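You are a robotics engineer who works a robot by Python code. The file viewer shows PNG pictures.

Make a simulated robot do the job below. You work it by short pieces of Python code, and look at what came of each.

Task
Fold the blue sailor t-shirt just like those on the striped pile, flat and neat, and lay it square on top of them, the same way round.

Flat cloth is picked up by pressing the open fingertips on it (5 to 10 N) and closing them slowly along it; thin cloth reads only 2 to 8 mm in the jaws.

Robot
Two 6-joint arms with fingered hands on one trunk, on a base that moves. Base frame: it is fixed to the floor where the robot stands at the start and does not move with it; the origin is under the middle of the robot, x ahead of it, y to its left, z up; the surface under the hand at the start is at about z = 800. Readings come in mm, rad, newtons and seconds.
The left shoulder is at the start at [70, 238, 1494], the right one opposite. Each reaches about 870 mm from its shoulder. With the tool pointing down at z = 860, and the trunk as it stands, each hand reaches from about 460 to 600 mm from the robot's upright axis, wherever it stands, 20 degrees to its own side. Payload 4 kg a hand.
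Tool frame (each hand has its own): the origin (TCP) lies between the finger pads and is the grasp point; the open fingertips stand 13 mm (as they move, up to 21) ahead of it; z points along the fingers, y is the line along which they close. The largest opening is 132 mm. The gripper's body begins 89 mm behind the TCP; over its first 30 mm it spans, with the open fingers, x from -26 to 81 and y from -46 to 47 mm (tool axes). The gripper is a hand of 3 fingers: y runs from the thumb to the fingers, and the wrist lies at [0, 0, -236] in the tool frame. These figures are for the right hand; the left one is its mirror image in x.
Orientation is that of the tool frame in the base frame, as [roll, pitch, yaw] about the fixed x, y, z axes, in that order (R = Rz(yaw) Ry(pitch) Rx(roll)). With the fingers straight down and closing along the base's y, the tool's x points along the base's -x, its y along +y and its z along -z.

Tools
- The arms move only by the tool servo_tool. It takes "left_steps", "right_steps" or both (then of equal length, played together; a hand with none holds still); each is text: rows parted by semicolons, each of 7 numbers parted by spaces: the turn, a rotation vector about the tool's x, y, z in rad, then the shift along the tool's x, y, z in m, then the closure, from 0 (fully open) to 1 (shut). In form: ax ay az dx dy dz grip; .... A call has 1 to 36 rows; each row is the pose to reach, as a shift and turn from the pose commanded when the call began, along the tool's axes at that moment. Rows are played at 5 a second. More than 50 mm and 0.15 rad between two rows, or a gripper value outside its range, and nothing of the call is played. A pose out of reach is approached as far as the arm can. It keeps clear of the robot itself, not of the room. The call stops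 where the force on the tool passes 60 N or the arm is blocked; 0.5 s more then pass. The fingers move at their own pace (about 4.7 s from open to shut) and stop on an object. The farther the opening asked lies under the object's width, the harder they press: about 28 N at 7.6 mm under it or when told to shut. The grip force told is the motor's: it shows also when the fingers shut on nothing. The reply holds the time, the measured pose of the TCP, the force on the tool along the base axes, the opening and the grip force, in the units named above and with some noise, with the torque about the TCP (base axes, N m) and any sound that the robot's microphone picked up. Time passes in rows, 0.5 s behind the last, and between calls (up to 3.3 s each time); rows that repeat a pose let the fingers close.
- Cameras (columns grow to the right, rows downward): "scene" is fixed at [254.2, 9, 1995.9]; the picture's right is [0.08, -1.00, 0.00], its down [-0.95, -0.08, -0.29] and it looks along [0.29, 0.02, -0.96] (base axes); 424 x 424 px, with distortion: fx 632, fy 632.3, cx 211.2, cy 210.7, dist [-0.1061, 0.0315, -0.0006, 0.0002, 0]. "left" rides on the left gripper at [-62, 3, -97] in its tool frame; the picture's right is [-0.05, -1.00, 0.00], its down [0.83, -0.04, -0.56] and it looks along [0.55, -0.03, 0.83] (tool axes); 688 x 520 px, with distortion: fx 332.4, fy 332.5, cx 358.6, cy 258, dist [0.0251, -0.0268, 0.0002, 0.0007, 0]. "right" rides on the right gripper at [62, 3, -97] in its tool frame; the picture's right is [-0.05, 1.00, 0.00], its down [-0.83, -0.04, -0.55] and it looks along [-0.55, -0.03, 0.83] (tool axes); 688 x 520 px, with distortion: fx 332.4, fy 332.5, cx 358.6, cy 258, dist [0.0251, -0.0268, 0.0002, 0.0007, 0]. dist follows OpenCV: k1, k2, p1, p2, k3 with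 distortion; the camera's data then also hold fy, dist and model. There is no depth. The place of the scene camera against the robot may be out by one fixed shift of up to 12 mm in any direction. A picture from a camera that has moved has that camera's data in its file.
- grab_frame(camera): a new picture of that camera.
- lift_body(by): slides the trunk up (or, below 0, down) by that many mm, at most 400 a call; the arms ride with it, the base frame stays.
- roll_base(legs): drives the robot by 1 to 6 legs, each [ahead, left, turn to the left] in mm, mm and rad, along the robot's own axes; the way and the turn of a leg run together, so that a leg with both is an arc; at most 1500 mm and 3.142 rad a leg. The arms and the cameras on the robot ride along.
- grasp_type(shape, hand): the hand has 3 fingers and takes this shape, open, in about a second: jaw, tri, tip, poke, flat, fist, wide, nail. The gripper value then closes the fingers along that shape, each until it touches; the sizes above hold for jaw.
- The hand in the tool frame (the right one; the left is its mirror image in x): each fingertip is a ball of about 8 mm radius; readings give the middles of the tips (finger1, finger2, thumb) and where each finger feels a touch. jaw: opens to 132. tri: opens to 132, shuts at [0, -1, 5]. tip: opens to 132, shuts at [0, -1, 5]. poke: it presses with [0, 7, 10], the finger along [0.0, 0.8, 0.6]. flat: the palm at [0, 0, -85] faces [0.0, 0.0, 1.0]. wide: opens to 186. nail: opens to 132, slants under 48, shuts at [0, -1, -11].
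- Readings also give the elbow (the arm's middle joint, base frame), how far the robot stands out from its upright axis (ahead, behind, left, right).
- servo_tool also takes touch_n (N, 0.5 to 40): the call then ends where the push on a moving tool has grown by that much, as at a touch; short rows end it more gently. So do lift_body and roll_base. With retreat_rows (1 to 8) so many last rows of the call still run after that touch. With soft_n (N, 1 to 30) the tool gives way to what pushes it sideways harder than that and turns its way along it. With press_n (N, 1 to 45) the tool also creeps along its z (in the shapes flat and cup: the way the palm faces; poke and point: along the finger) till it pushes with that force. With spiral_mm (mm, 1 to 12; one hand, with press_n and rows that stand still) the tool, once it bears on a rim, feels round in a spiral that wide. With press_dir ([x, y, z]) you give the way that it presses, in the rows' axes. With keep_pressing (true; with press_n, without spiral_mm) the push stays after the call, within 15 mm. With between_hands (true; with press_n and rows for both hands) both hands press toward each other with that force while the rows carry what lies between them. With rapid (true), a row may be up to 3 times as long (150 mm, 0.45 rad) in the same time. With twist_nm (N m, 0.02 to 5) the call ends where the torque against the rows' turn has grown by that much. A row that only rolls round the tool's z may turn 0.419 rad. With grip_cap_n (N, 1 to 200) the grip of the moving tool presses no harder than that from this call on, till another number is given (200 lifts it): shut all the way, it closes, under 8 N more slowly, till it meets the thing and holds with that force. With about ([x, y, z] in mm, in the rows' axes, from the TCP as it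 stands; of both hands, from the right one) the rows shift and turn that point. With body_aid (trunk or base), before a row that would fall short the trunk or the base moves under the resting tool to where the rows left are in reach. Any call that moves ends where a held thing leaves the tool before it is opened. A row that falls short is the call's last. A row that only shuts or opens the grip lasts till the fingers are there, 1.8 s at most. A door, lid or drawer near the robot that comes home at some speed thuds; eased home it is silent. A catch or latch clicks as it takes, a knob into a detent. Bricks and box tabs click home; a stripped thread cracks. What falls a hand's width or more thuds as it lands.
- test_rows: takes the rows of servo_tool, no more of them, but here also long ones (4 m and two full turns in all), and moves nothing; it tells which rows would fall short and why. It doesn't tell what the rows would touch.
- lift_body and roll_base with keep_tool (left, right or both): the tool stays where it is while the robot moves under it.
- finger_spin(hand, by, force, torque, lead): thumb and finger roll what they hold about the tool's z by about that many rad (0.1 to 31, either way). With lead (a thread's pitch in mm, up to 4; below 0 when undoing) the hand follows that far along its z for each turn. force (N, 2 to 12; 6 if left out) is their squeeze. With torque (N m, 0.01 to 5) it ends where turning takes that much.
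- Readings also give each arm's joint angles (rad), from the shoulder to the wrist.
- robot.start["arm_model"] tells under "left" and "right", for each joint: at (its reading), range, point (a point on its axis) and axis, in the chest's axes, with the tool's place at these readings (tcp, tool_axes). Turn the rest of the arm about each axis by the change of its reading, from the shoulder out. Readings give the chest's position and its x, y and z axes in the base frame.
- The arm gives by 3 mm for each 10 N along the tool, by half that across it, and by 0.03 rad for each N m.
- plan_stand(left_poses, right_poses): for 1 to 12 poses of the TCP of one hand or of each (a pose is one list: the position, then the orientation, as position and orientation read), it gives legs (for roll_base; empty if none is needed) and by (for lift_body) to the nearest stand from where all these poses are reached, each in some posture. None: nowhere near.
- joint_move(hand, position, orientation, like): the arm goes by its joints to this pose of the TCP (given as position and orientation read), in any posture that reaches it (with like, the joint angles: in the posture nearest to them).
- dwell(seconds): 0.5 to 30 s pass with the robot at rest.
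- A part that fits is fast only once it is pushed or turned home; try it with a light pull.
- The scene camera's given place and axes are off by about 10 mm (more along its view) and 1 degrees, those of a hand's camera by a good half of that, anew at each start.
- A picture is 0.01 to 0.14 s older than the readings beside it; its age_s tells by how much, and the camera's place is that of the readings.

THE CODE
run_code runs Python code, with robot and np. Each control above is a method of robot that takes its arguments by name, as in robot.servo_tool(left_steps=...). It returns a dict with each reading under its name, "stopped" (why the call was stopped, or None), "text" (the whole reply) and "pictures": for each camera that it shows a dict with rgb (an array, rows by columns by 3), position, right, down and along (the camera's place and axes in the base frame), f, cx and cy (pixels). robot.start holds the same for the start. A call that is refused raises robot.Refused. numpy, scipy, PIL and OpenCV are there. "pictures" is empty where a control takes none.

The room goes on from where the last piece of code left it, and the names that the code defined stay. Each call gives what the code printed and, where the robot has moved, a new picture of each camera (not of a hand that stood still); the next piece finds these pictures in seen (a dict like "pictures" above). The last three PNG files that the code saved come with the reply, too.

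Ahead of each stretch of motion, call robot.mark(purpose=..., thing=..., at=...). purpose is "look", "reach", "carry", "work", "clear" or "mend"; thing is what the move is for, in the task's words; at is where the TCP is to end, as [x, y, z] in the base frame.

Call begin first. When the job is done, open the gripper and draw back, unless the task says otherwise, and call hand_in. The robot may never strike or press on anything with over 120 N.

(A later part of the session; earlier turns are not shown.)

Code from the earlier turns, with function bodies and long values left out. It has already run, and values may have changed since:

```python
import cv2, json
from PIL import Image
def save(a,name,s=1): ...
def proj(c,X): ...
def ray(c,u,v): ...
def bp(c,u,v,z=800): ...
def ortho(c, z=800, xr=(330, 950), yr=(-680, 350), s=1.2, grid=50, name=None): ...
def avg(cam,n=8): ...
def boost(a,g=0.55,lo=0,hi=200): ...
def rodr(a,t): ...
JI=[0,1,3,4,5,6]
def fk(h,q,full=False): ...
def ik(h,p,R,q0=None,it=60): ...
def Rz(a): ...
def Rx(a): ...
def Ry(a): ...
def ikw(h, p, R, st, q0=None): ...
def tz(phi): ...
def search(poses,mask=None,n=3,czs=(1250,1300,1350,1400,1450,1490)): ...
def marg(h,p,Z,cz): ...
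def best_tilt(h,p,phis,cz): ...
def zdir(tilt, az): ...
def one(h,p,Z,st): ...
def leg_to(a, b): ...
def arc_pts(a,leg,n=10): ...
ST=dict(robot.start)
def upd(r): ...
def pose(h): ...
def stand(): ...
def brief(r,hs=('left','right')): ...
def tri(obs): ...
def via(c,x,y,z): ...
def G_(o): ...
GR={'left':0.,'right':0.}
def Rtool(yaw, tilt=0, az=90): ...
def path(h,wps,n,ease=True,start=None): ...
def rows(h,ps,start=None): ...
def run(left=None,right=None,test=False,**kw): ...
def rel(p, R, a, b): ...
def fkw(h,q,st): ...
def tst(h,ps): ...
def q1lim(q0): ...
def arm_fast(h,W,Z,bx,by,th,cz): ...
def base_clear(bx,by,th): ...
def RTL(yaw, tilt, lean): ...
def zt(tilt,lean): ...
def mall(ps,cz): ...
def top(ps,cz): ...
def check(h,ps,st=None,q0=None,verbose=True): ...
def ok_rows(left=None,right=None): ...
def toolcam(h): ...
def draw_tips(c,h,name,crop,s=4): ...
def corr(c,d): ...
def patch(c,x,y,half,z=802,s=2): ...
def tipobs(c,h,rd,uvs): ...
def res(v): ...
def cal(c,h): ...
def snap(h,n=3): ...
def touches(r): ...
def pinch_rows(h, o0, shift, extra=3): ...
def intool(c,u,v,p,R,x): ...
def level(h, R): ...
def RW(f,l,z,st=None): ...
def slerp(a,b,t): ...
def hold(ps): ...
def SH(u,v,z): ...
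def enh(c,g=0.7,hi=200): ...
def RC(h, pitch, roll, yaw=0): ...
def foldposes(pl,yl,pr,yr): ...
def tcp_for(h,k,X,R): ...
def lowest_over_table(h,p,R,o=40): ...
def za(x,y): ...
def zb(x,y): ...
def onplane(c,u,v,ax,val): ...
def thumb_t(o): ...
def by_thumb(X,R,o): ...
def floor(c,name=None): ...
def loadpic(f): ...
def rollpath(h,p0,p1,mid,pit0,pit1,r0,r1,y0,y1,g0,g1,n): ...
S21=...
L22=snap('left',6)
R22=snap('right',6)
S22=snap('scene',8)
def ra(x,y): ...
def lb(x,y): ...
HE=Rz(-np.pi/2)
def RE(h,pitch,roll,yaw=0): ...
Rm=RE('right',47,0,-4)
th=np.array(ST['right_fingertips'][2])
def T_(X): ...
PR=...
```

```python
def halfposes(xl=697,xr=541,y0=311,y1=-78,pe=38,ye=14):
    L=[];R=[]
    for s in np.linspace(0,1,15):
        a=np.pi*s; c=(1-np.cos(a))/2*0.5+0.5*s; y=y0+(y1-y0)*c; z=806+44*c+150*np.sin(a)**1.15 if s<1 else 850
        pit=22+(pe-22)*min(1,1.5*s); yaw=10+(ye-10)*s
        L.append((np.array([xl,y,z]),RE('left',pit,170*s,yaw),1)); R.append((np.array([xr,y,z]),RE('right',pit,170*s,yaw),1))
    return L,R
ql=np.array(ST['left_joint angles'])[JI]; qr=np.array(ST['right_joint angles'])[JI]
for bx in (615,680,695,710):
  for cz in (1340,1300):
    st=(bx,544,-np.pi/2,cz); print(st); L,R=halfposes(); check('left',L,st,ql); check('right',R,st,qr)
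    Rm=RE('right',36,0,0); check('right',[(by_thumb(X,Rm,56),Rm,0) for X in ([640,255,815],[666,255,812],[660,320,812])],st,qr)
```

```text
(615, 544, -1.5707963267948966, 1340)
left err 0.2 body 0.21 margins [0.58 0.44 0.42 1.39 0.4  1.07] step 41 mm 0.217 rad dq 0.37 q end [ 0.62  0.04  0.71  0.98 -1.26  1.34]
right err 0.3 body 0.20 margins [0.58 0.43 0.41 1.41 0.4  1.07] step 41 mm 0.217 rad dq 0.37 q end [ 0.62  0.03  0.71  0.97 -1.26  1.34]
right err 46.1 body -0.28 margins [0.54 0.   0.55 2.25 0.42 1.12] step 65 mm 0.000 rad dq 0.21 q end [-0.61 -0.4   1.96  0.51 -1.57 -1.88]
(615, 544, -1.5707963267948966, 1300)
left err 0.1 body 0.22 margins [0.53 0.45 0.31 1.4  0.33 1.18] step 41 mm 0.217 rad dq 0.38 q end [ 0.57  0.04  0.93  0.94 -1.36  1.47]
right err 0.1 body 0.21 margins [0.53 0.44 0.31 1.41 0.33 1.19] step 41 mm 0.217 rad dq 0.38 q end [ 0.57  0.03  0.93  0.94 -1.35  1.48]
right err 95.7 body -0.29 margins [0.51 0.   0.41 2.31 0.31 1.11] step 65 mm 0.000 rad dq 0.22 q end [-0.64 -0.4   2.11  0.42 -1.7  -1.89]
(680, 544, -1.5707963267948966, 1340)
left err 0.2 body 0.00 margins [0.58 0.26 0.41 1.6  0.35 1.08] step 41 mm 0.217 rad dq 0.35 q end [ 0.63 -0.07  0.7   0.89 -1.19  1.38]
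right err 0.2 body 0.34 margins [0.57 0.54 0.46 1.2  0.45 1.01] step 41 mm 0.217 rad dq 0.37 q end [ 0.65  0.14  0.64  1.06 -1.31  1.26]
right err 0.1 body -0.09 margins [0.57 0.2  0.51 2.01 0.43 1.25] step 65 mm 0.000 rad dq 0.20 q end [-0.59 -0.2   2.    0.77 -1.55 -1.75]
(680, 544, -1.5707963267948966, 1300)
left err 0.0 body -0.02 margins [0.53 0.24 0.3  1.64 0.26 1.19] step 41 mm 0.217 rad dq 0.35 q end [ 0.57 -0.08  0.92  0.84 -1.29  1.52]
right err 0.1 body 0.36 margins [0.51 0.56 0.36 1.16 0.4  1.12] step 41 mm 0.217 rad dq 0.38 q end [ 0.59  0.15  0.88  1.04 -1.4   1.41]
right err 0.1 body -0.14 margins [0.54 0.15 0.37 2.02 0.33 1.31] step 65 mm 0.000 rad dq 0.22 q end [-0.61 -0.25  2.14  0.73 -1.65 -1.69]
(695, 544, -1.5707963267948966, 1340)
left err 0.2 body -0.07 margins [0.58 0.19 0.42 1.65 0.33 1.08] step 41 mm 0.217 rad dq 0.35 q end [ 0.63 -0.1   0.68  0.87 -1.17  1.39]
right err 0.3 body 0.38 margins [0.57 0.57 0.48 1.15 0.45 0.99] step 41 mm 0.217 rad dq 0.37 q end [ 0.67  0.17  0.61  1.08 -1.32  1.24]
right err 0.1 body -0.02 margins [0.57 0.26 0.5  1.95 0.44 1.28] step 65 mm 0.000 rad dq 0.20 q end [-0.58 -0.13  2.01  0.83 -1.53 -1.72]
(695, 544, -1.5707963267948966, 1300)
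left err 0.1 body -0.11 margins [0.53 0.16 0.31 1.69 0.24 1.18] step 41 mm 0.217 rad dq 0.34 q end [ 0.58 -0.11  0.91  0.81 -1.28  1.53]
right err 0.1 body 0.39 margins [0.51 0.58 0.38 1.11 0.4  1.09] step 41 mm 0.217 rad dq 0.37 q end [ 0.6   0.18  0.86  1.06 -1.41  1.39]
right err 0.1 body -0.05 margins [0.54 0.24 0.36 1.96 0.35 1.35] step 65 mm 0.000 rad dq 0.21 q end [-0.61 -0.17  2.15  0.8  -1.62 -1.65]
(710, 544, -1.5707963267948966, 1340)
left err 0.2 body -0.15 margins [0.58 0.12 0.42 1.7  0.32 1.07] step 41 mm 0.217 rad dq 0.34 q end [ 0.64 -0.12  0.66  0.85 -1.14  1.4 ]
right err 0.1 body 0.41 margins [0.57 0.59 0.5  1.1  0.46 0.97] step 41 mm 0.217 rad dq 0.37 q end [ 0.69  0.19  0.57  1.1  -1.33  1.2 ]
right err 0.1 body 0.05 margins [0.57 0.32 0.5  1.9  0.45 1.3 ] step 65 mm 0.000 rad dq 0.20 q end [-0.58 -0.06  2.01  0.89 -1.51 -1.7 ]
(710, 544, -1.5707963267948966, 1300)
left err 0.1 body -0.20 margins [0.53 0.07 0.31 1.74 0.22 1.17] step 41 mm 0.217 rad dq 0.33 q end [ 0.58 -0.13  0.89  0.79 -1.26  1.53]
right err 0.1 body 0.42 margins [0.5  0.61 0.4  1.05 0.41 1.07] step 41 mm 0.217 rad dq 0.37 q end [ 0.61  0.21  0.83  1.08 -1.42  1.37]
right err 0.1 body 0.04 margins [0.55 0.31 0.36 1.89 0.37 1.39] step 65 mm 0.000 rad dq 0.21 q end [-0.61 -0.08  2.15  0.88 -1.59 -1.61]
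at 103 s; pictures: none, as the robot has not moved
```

```python
robot.mark(purpose='mend',thing='blue sailor t-shirt, pleat at the far hem corner',at=[685,315,835])
r=upd(robot.roll_base(legs=[leg_to(stand(),(714,547,-np.pi/2))])); brief(r); print(base_clear(*map(np.array,stand()[:3])))
Rm=RE('right',37,0,0); o=56
PR=path('right',[(0.45,by_thumb([612,260,842],Rm,o),Rm,G_(o)),(0.72,by_thumb([640,255,815],Rm,o),Rm,G_(o)),(1,by_thumb([666,255.5,812.5],Rm,o),Rm,G_(o))],11)
check('right',PR)
if ok_rows(right=PR):
    r=run(right=PR); p,R=pose('right'); print([(p+R@np.array(t)).round(1) for t in ST['right_fingertips']])
    R23=snap('right',4); L23=snap('left',4); save(boost(R23['flt'][100:400,100:450],0.55,0,220),'a.png',3); save(boost(L23['flt'][100:330,240:440],0.6,0,255),'b.png',4.5)
```

```text
t 105.0 stopped None base [714.3, 545.1, -1.578] chest z 1339.9
  left [877.2, 317.3, 878.9] [2.183, -0.002, -1.489] F [-0.1, -0.1, -0.4] gap 37.5 gf 0.1 q [-0.721, 0.66, 0.0, 2.082, 1.524, -1.077, -1.59]
  right [547.5, 319.6, 879.5] [2.176, 0.002, 1.475] F [0.3, 0.1, -0.3] gap 38.7 gf 0.1 q [-0.731, 0.684, 0.0, 2.077, 1.557, -1.054, -1.606]
43.980717398623355
right err 0.2 body 0.05 margins [0.51 0.32 0.45 1.41 0.44 1.37] step 23 mm 0.025 rad dq 0.11 q end [-0.37 -0.08  1.9   0.85 -1.57 -1.63]
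t 108.1 stopped None base [714.1, 545.1, -1.578] chest z 1339.9
  right [685.8, 254.8, 844.5] [2.22, 0.002, 1.569] F [0.1, 0.2, -0.3] gap 55.5 gf 0.0 q [-0.387, -0.084, 0.0, 1.909, 0.845, -1.564, -1.63]
[array([712.4, 266.6, 869.7]), array([711.2, 242.2, 870.1]), array([667.1, 255.1, 812.4])]
at 108 s; pictures: scene, right, left, a.png, b.png
```

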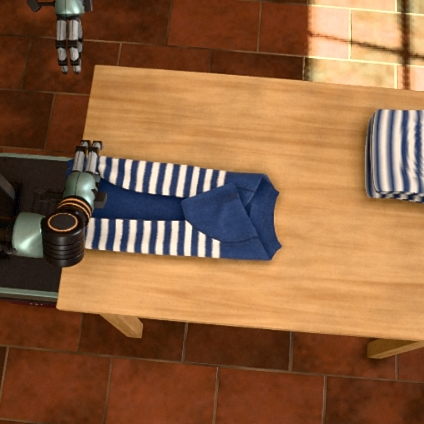

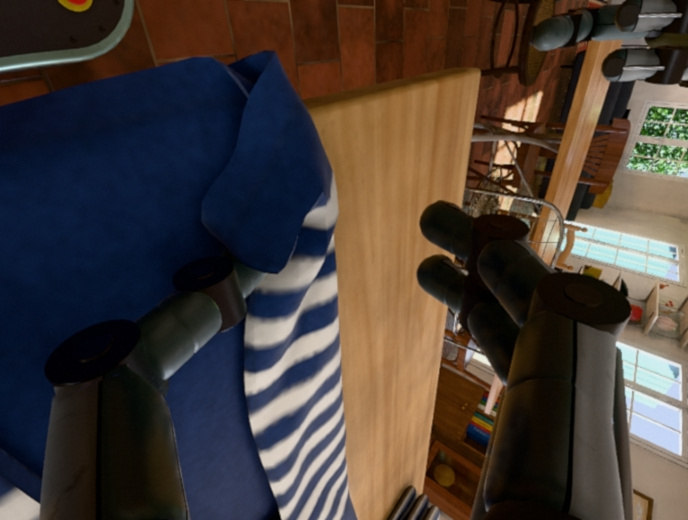

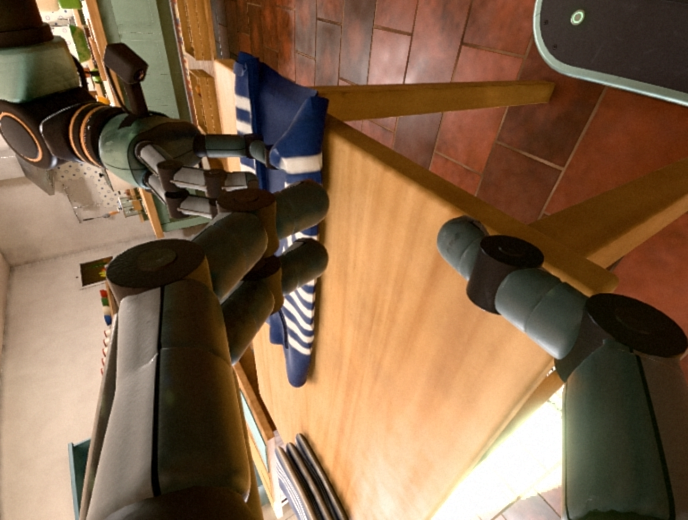

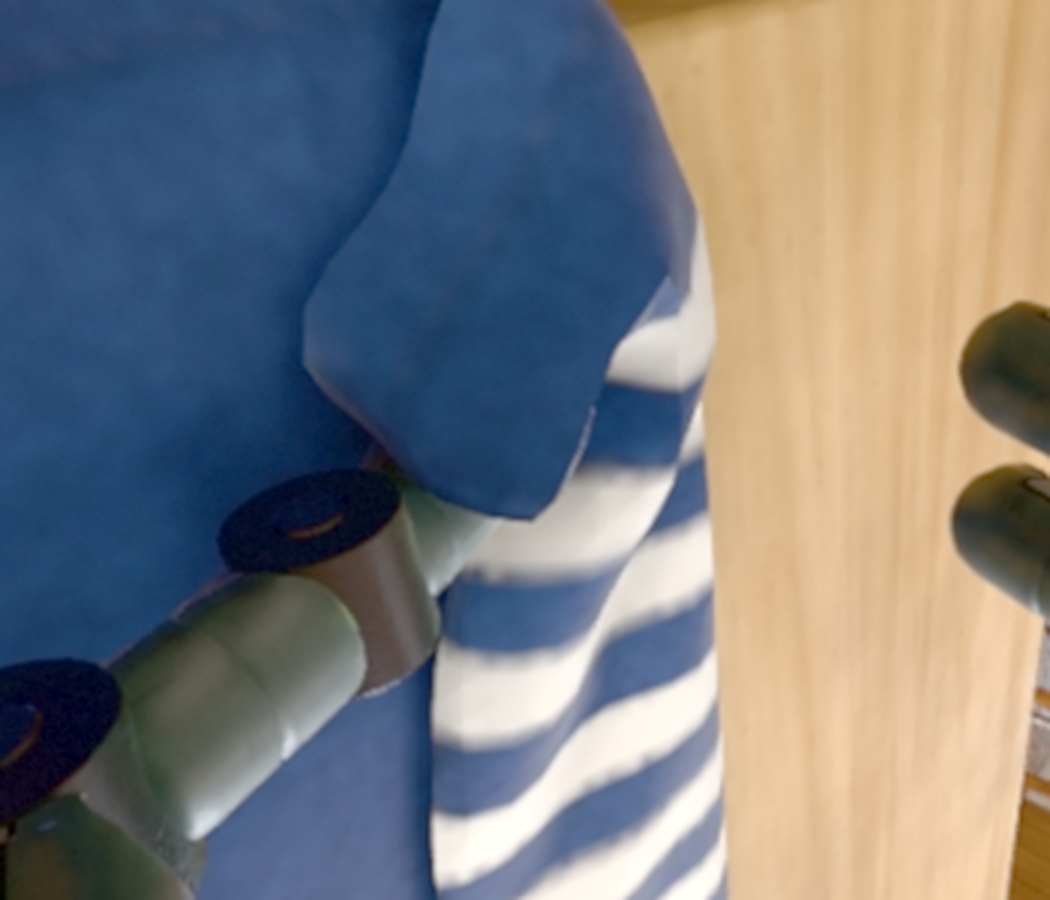

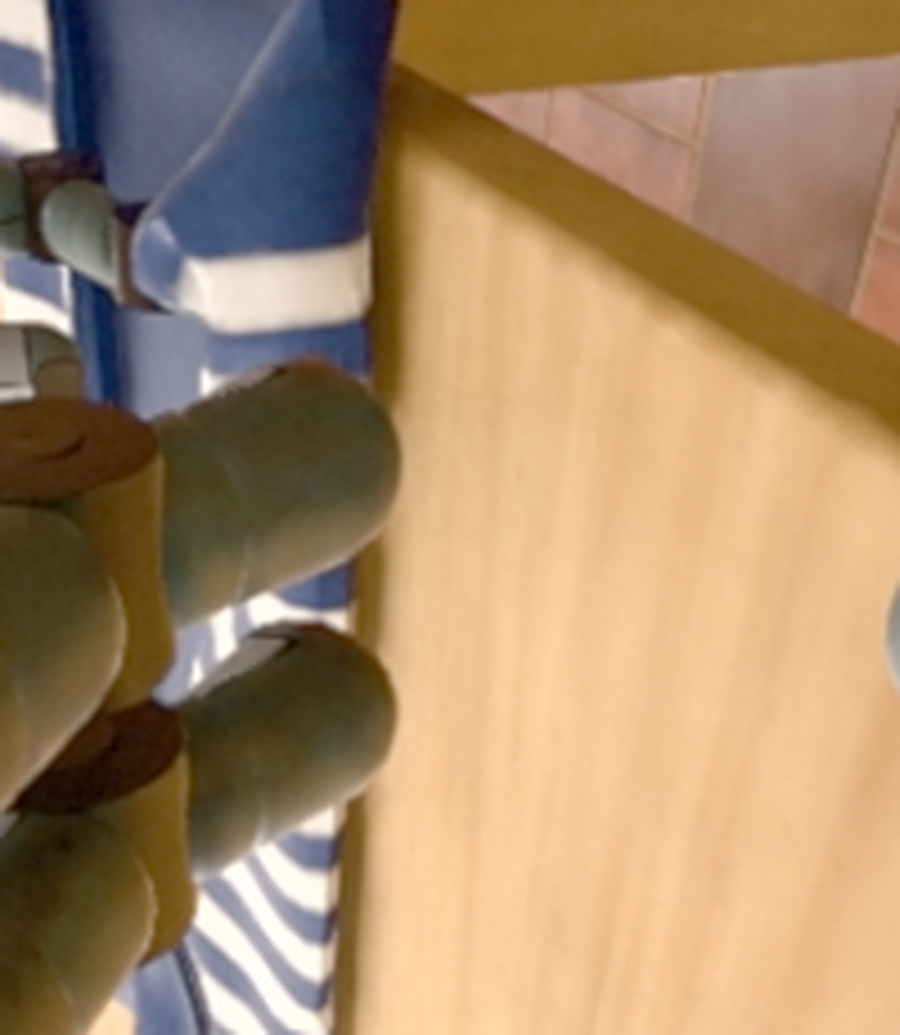

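```python
print(pose('left'),pose('right'),stand(),GR)
```

```text
(array([877.6, 317.1, 878.7]), array([[ 0.082, -0.573, -0.816],
       [-0.997, -0.045, -0.068],
       [ 0.002,  0.818, -0.575]])) (array([685.8, 254.8, 844.5]), array([[ 0.002,  0.605,  0.797],
       [ 1.   ,  0.001, -0.003],
       [-0.002,  0.797, -0.605]])) (714.1, 545.1, -1.578, 1339.9) {'left': 0.696969696969697, 'right': 0.5757575757575757}
at 108 s; pictures: none, as the robot has not moved
```

```python
cl=snap('left',3); cr=snap('right',3); cs=snap('scene',3)
save(enh(cl)['rgb'],'l.png',1.5); save(enh(cr)['rgb'],'r.png',1.5); save(enh(cs)['rgb'],'s.png',2.2)
print(ST['right_fingertips'],ST['left_fingertips'])
```

```text
[[11.8, 36.2, 5.9], [-12.6, 35.8, 4.8], [0.3, -36.9, 4.5]] [[-11.9, 26.9, 6.0], [12.5, 27.8, 5.9], [0.3, -28.7, 4.9]]
at 108 s; pictures: l.png, r.png, s.png
```

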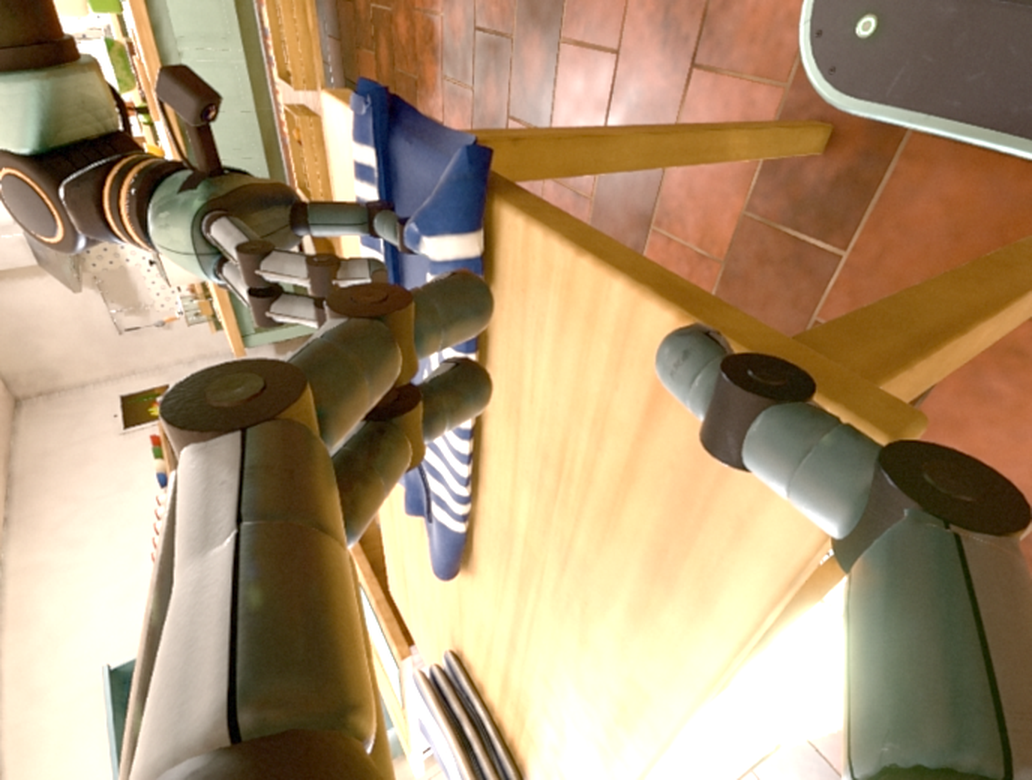

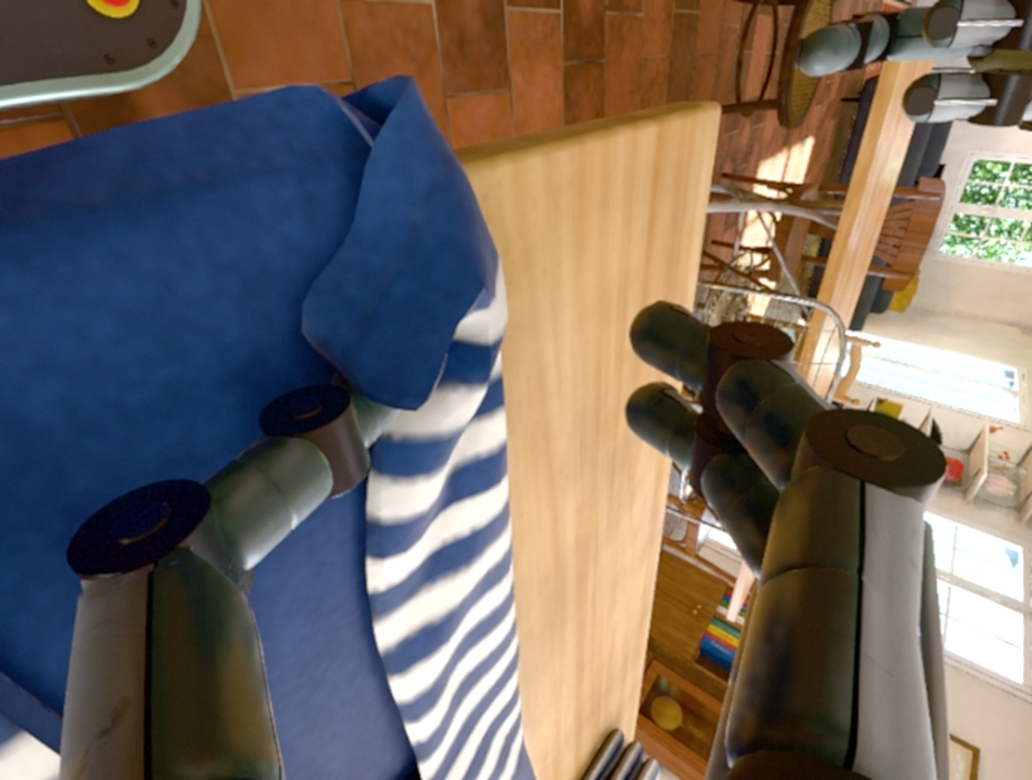

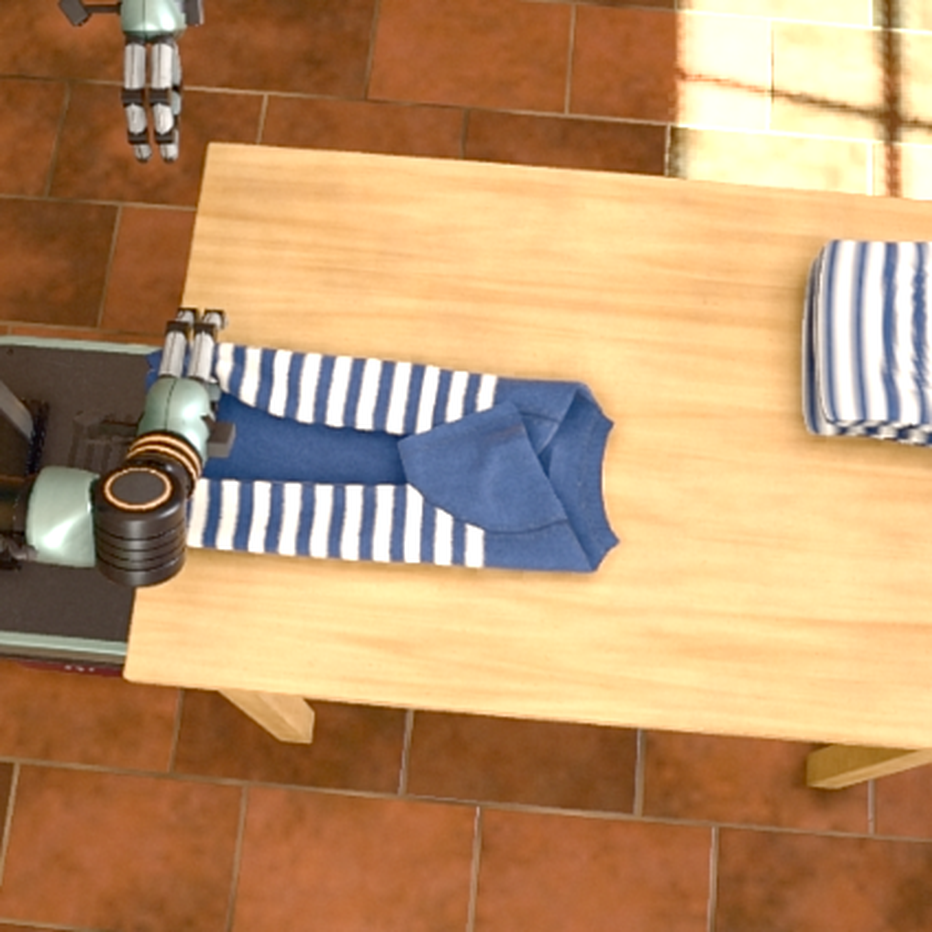

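```python
Rm=RE('right',37,0,0)
robot.mark(purpose="mend",thing="pleat at the hem of the blue sailor t-shirt",at=[float(v) for v in by_thumb((661,298,813),Rm,56)])
g=G_(56)
ps=path('right',[(0.45,by_thumb((666,275,814),Rm,56),Rm,g),(1,by_thumb((661,298,813),Rm,56),Rm,g)],7)
check('right',ps)
r=run(right=ps)
cl=snap('left',3); cr=snap('right',3); cs=snap('scene',3)
save(enh(cl)['rgb'],'l.png',1.5); save(enh(cr)['rgb'],'r.png',1.5); save(enh(cs)['rgb'],'s.png',2.2)
```

```text
right err 0.1 body 0.04 margins [0.64 0.31 0.53 2.   0.44 1.34] step 7 mm 0.002 rad dq 0.02 q end [-0.51 -0.07  1.99  0.86 -1.54 -1.66]
t 109.8 stopped None base [714.1, 545.1, -1.578] chest z 1339.9
  right [679.9, 297.8, 846.0] [2.22, 0.002, 1.569] F [0.3, 0.3, -0.3] gap 55.5 gf 0.0 q [-0.524, -0.066, 0.0, 2.002, 0.864, -1.538, -1.665]
at 110 s; pictures: scene, right, l.png, r.png, s.png
```

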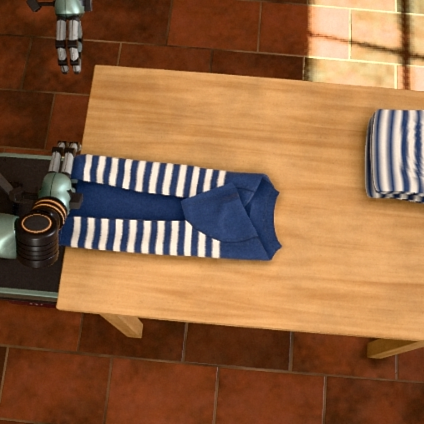

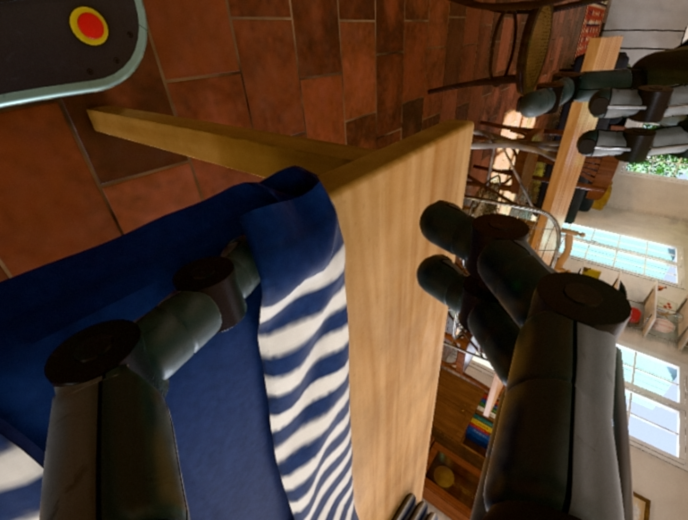

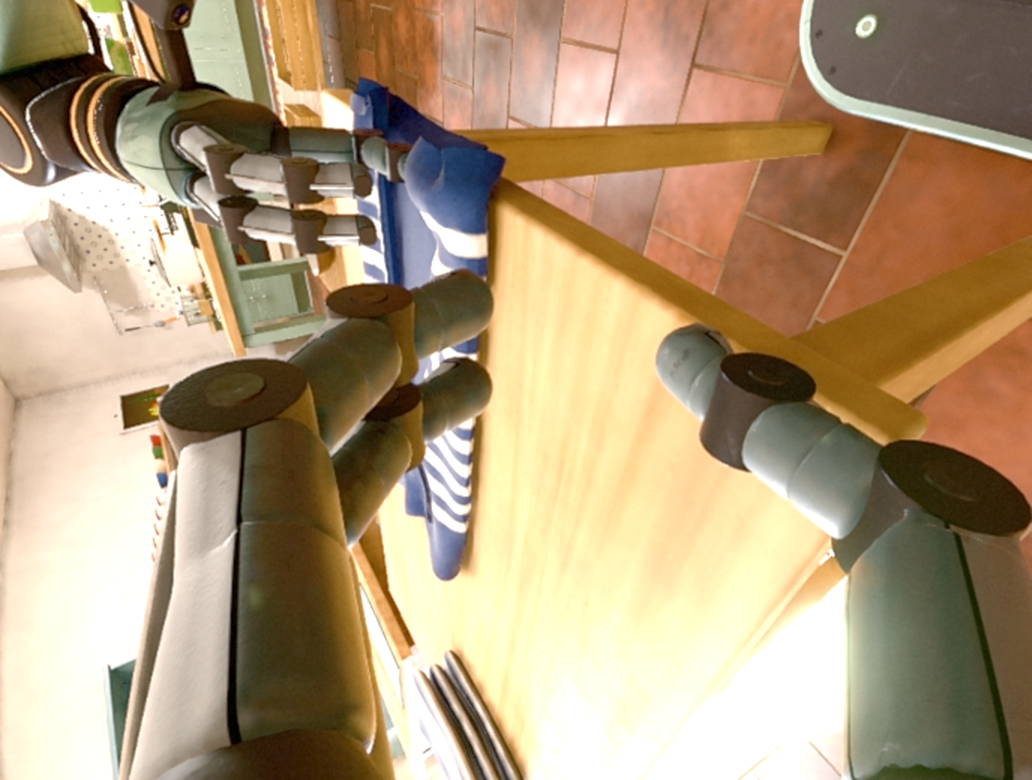

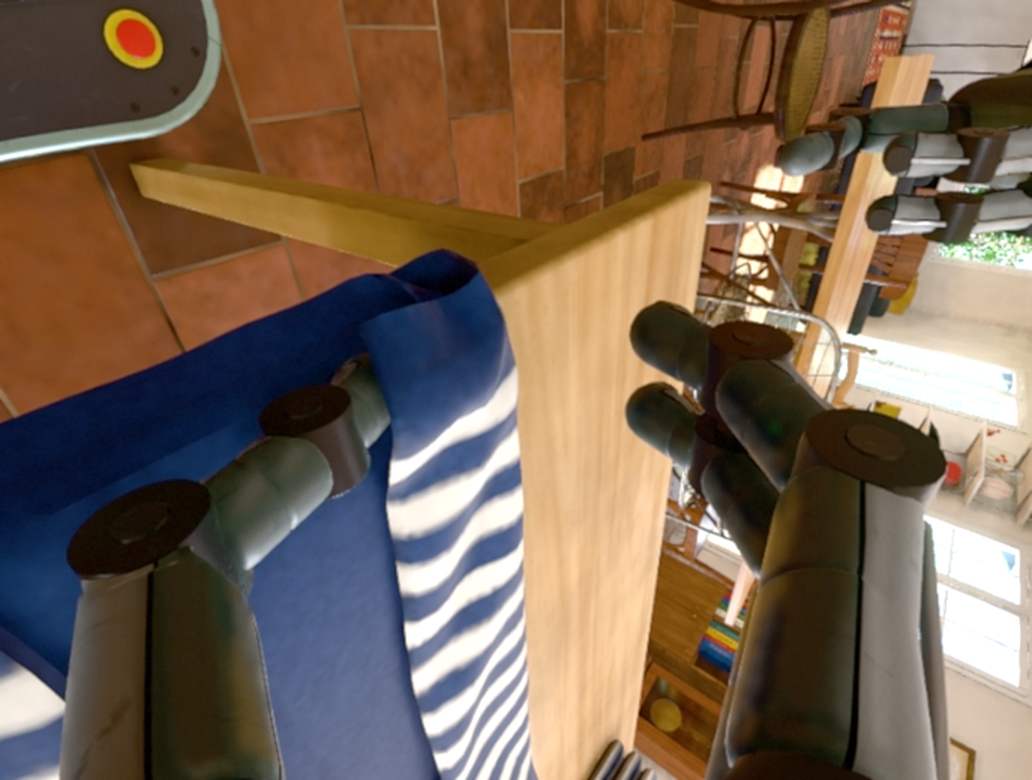

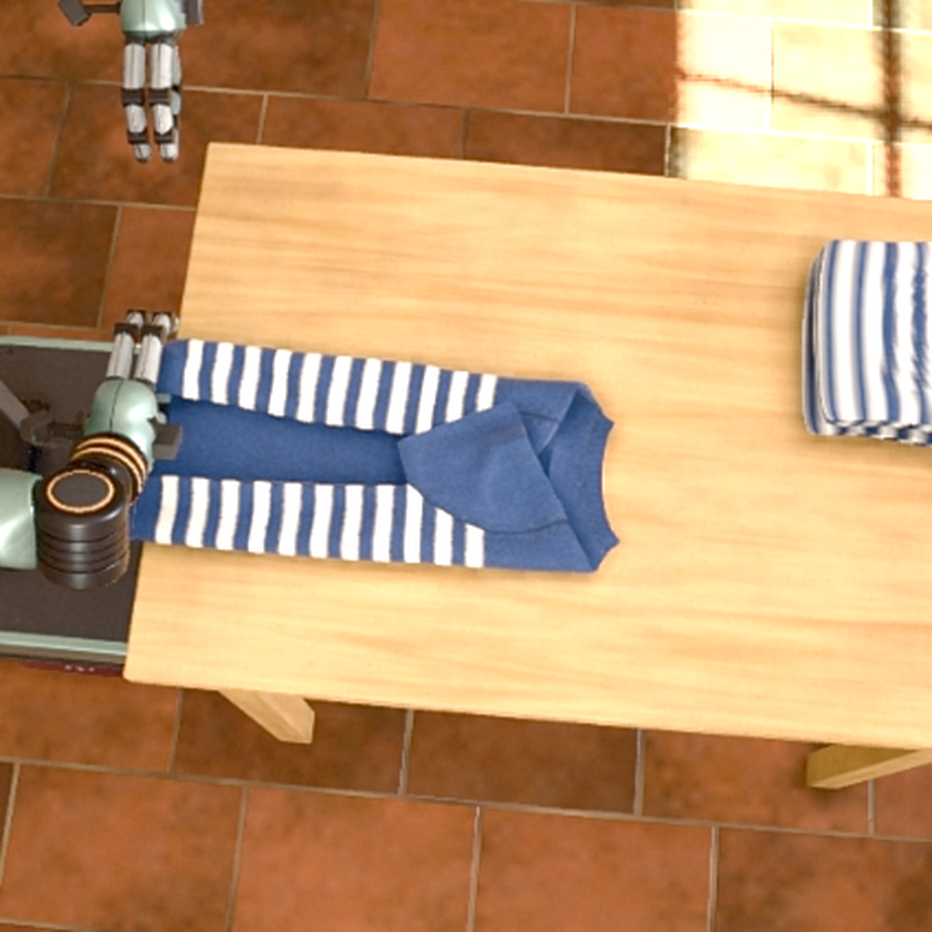

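```python
def seq(h,x,pit,yaw):
    K=[(311,806,0),(380,880,20),(465,960,45),(400,1010,70),(305,1025,95),(220,985,125),(165,915,150),(139,850,170)]
    out=[]
    for (a,b) in zip(K[:-1],K[1:]):
        for s in np.linspace(0,1,4)[:-1]:
            y,z,ro=np.array(a)+(np.array(b)-np.array(a))*s
            out.append((np.array([x,y,z]),RE(h,pit,ro,yaw),1))
    y,z,ro=K[-1]; out.append((np.array([x,y,z]),RE(h,pit,ro,yaw),1))
    return out
for by in (690,715,740):
  for pit,yaw in((22,5),(22,12),(28,10)):
    st=(620,by,-np.pi/2,1340); print(by,pit,yaw)
    check('left',seq('left',692,pit,yaw),st); check('right',seq('right',545,pit,yaw),st)
```

```text
690 22 5
left err 0.1 body 0.26 margins [0.46 0.49 0.24 1.4  0.44 1.16] step 39 mm 0.175 rad dq 0.23 q end [ 0.51  0.09  0.7   1.3  -1.43  1.07]
right err 0.2 body 0.27 margins [0.45 0.5  0.24 1.37 0.45 1.15] step 39 mm 0.175 rad dq 0.23 q end [ 0.51  0.1   0.7   1.3  -1.43  1.06]
690 22 12
left err 0.0 body 0.24 margins [0.37 0.49 0.18 1.42 0.56 1.2 ] step 39 mm 0.175 rad dq 0.24 q end [ 0.37  0.09  0.91  1.32 -1.33  1.19]
right err 0.2 body 0.25 margins [0.36 0.5  0.18 1.39 0.57 1.19] step 39 mm 0.175 rad dq 0.24 q end [ 0.38  0.1   0.91  1.33 -1.33  1.18]
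690 28 10
left err 0.0 body 0.23 margins [0.4  0.47 0.13 1.58 0.46 1.29] step 39 mm 0.175 rad dq 0.24 q end [ 0.38  0.07  0.98  1.18 -1.36  1.27]
right err 0.1 body 0.24 margins [0.39 0.49 0.13 1.54 0.47 1.29] step 39 mm 0.175 rad dq 0.24 q end [ 0.38  0.09  0.98  1.19 -1.36  1.27]
715 22 5
left err 0.1 body 0.26 margins [0.55 0.48 0.29 1.42 0.44 1.15] step 39 mm 0.175 rad dq 0.37 q end [ 0.71  0.08  0.35  1.3  -1.39  0.92]
right err 0.2 body 0.27 margins [0.55 0.49 0.3  1.39 0.44 1.15] step 39 mm 0.175 rad dq 0.38 q end [ 0.72  0.09  0.33  1.31 -1.39  0.91]
715 22 12
left err 0.1 body 0.25 margins [0.46 0.48 0.23 1.44 0.55 1.2 ] step 39 mm 0.175 rad dq 0.24 q end [ 0.5   0.08  0.72  1.32 -1.31  1.12]
right err 0.3 body 0.26 margins [0.45 0.49 0.24 1.41 0.56 1.19] step 39 mm 0.175 rad dq 0.24 q end [ 0.5   0.09  0.72  1.33 -1.32  1.11]
715 28 10
left err 0.0 body 0.23 margins [0.49 0.47 0.19 1.59 0.45 1.29] step 39 mm 0.175 rad dq 0.23 q end [ 0.49  0.07  0.81  1.18 -1.34  1.21]
right err 0.2 body 0.25 margins [0.49 0.48 0.19 1.56 0.46 1.29] step 39 mm 0.175 rad dq 0.23 q end [ 0.49  0.08  0.8   1.19 -1.34  1.21]
740 22 5
left err 18.7 body 0.25 margins [0.64 0.48 0.33 1.43 0.43 1.14] step 39 mm 0.175 rad dq 0.35 q end [ 0.69  0.08  0.43  1.28 -1.4   0.99]
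right err 19.5 body 0.27 margins [0.64 0.49 0.32 1.4  0.43 1.13] step 39 mm 0.175 rad dq 0.36 q end [ 0.69  0.09  0.43  1.29 -1.41  0.99]
740 22 12
left err 0.1 body 0.25 margins [0.55 0.48 0.29 1.46 0.54 1.19] step 39 mm 0.175 rad dq 0.34 q end [ 0.68  0.08  0.4   1.35 -1.29  0.98]
right err 0.1 body 0.26 margins [0.54 0.49 0.29 1.42 0.55 1.19] step 39 mm 0.175 rad dq 0.35 q end [ 0.69  0.09  0.38  1.35 -1.29  0.97]
740 28 10
left err 0.2 body 0.23 margins [0.58 0.46 0.24 1.6  0.44 1.28] step 39 mm 0.175 rad dq 0.25 q end [ 0.64  0.06  0.56  1.2  -1.3   1.12]
right err 0.3 body 0.25 margins [0.58 0.47 0.24 1.57 0.44 1.28] step 39 mm 0.175 rad dq 0.25 q end [ 0.64  0.07  0.55  1.2  -1.31  1.11]
at 110 s; pictures: none, as the robot has not moved
```

```python
st=stand(); tgt=(620,705,-np.pi/2)
leg=leg_to(st[:3],tgt); print(leg)
pR,_=pose('right')
robot.mark(purpose="clear",thing="pleat at the hem of the blue sailor t-shirt",at=[float(pR[0]-94),float(pR[1]+160),float(pR[2])])
r=upd(robot.roll_base(legs=[leg])); brief(r)
cl=snap('left',3); cr=snap('right',3); cs=snap('scene',3)
save(enh(cl)['rgb'],'l.png',1.5); save(enh(cr)['rgb'],'r.png',1.5); ortho(enh(cs),805,(450,800),(-180,400),2.0,50,'s.png')
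```

```text
[-159.56037570210796, -94.67552674551106, 0.007203673205103511]
t 111.8 stopped None base [622.8, 705.2, -1.565] chest z 1340.0
  left [783.9, 478.7, 879.1] [2.183, -0.003, -1.482] F [-0.4, 0.2, -0.1] gap 37.5 gf 0.1 q [-0.721, 0.66, 0.0, 2.082, 1.522, -1.077, -1.59]
  right [586.5, 457.7, 846.3] [2.213, 0.0, 1.578] F [0.3, 0.2, -0.4] gap 55.5 gf 0.1 q [-0.52, -0.065, 0.0, 1.997, 0.873, -1.539, -1.663]
at 112 s; pictures: scene, right, left, l.png, r.png, s.png
```

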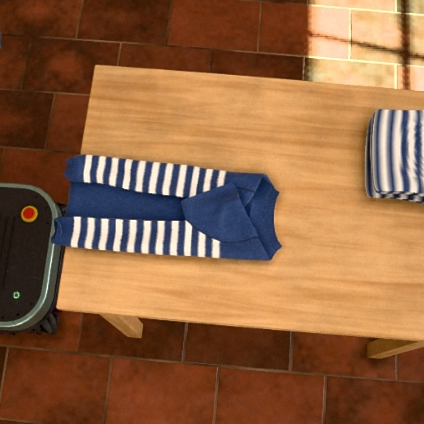

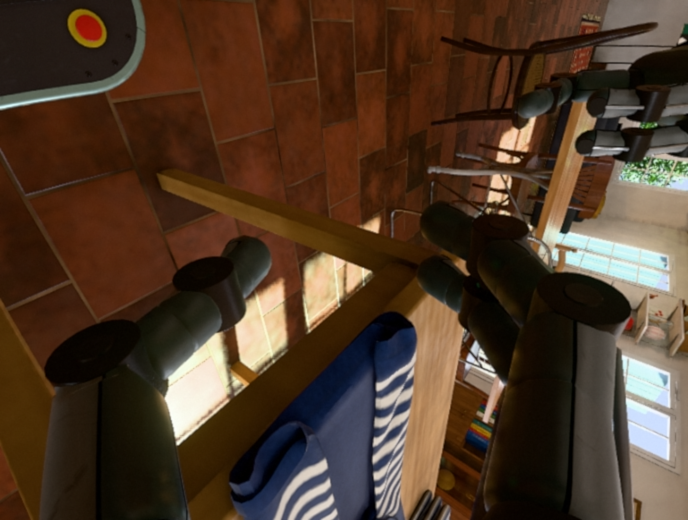

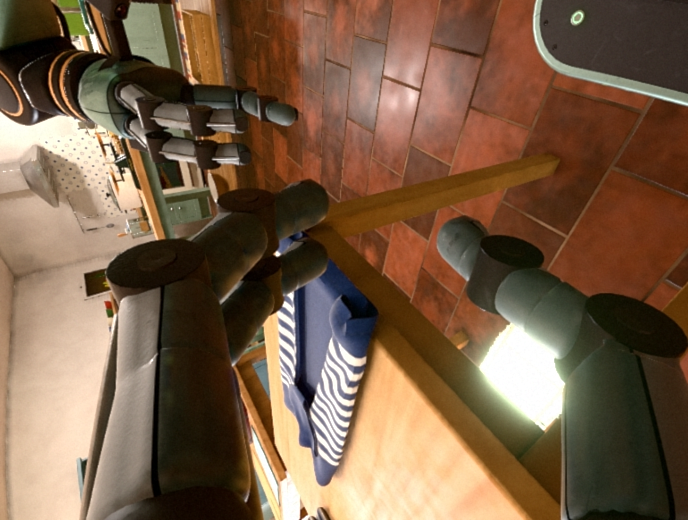

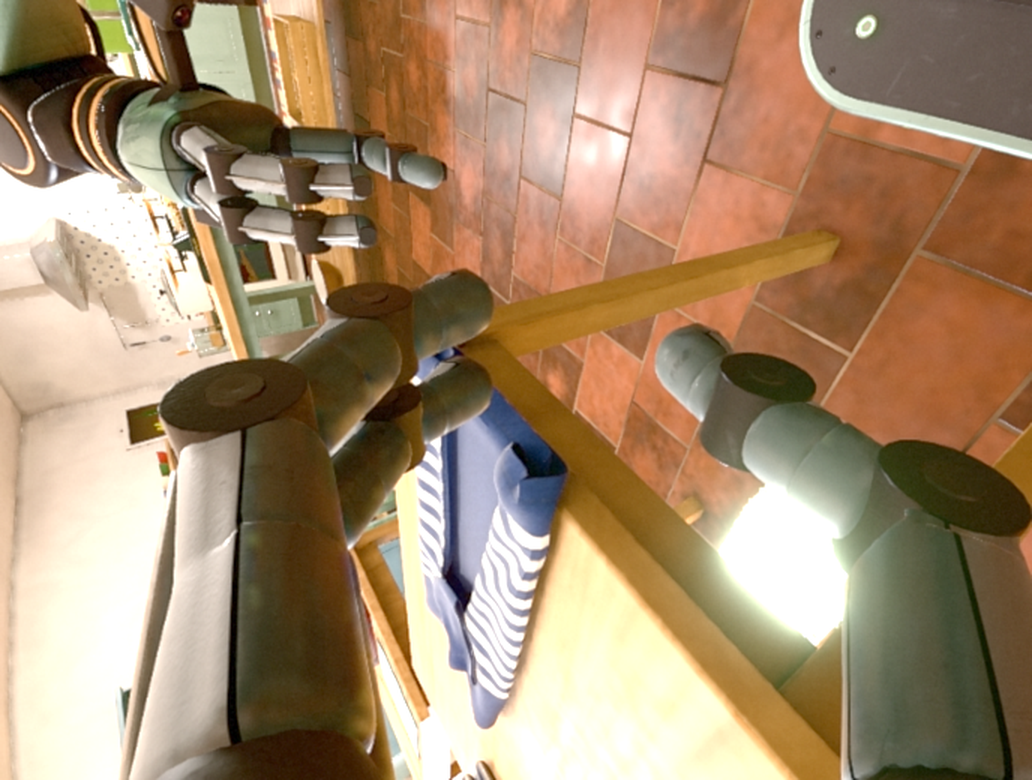

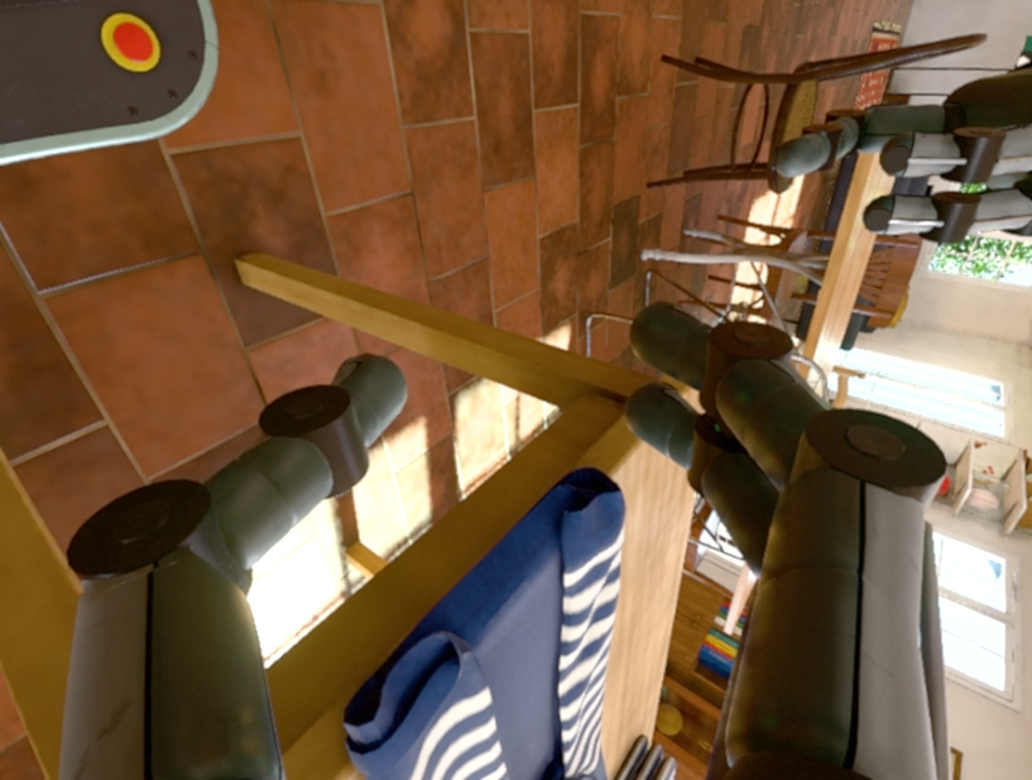

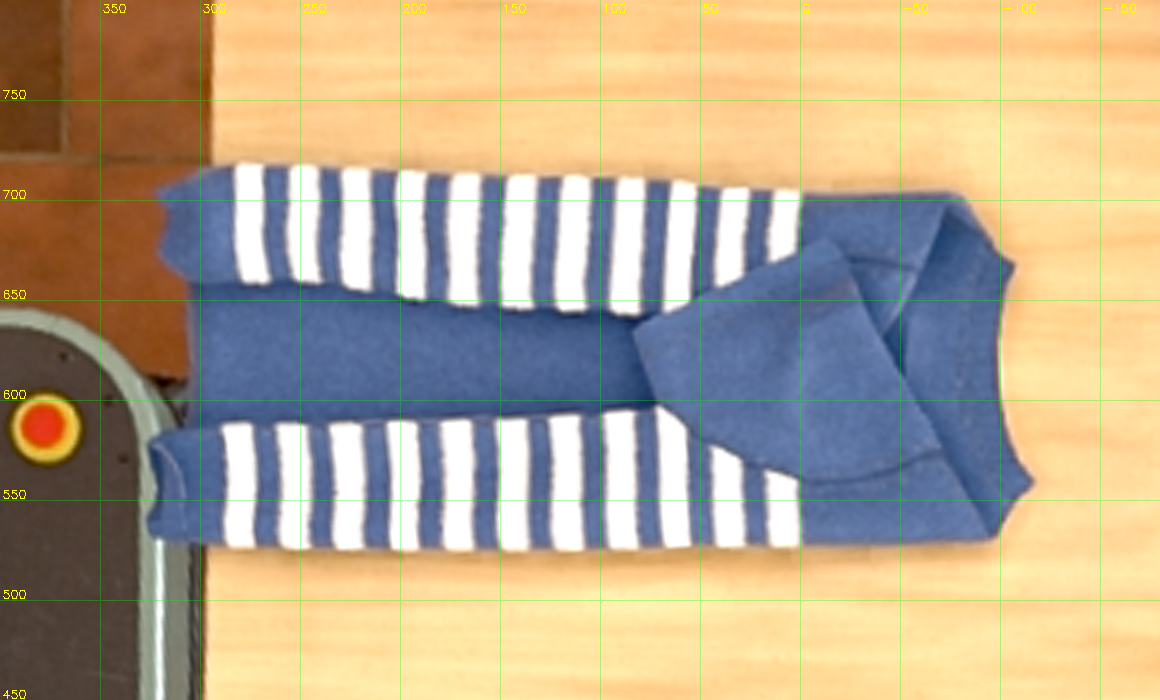

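```python
cl=snap('left',6); cr=snap('right',6)
def crop(c,u0,v0,u1,v1,s,name,g=0.6,hi=170,marks=()):
    a=enh(c,g,hi)['rgb'][v0:v1,u0:u1]; im=cv2.resize(a,None,fx=s,fy=s,interpolation=cv2.INTER_CUBIC)
    for u in range((u0//20+1)*20,u1,20):
        cv2.line(im,(int((u-u0+.5)*s),0),(int((u-u0+.5)*s),8),(255,255,0),1); cv2.putText(im,str(u),(int((u-u0)*s)-10,20),0,0.4,(255,255,0),1)
    for v in range((v0//20+1)*20,v1,20):
        cv2.line(im,(0,int((v-v0+.5)*s)),(8,int((v-v0+.5)*s)),(255,255,0),1); cv2.putText(im,str(v),(10,int((v-v0)*s)+5),0,0.4,(255,255,0),1)
    for X,col in marks:
        u,v=proj(c,np.array(X,float)); cv2.circle(im,(int((u-u0+.5)*s),int((v-v0+.5)*s)),3,col,-1)
    Image.fromarray(im).save(name)
edge=[((x,297,800),(0,255,0)) for x in range(480,780,20)]+[((x,297,771),(255,0,0)) for x in range(480,780,20)]
crop(cl,260,210,420,390,5,'l.png',marks=edge); crop(cr,210,290,440,520,4,'r.png',marks=edge)
print(cl['position'],cr['position'])
```

```text
[853.528 545.814 945.691] [511.311 524.265 914.555]
at 112 s; pictures: l.png, r.png
```

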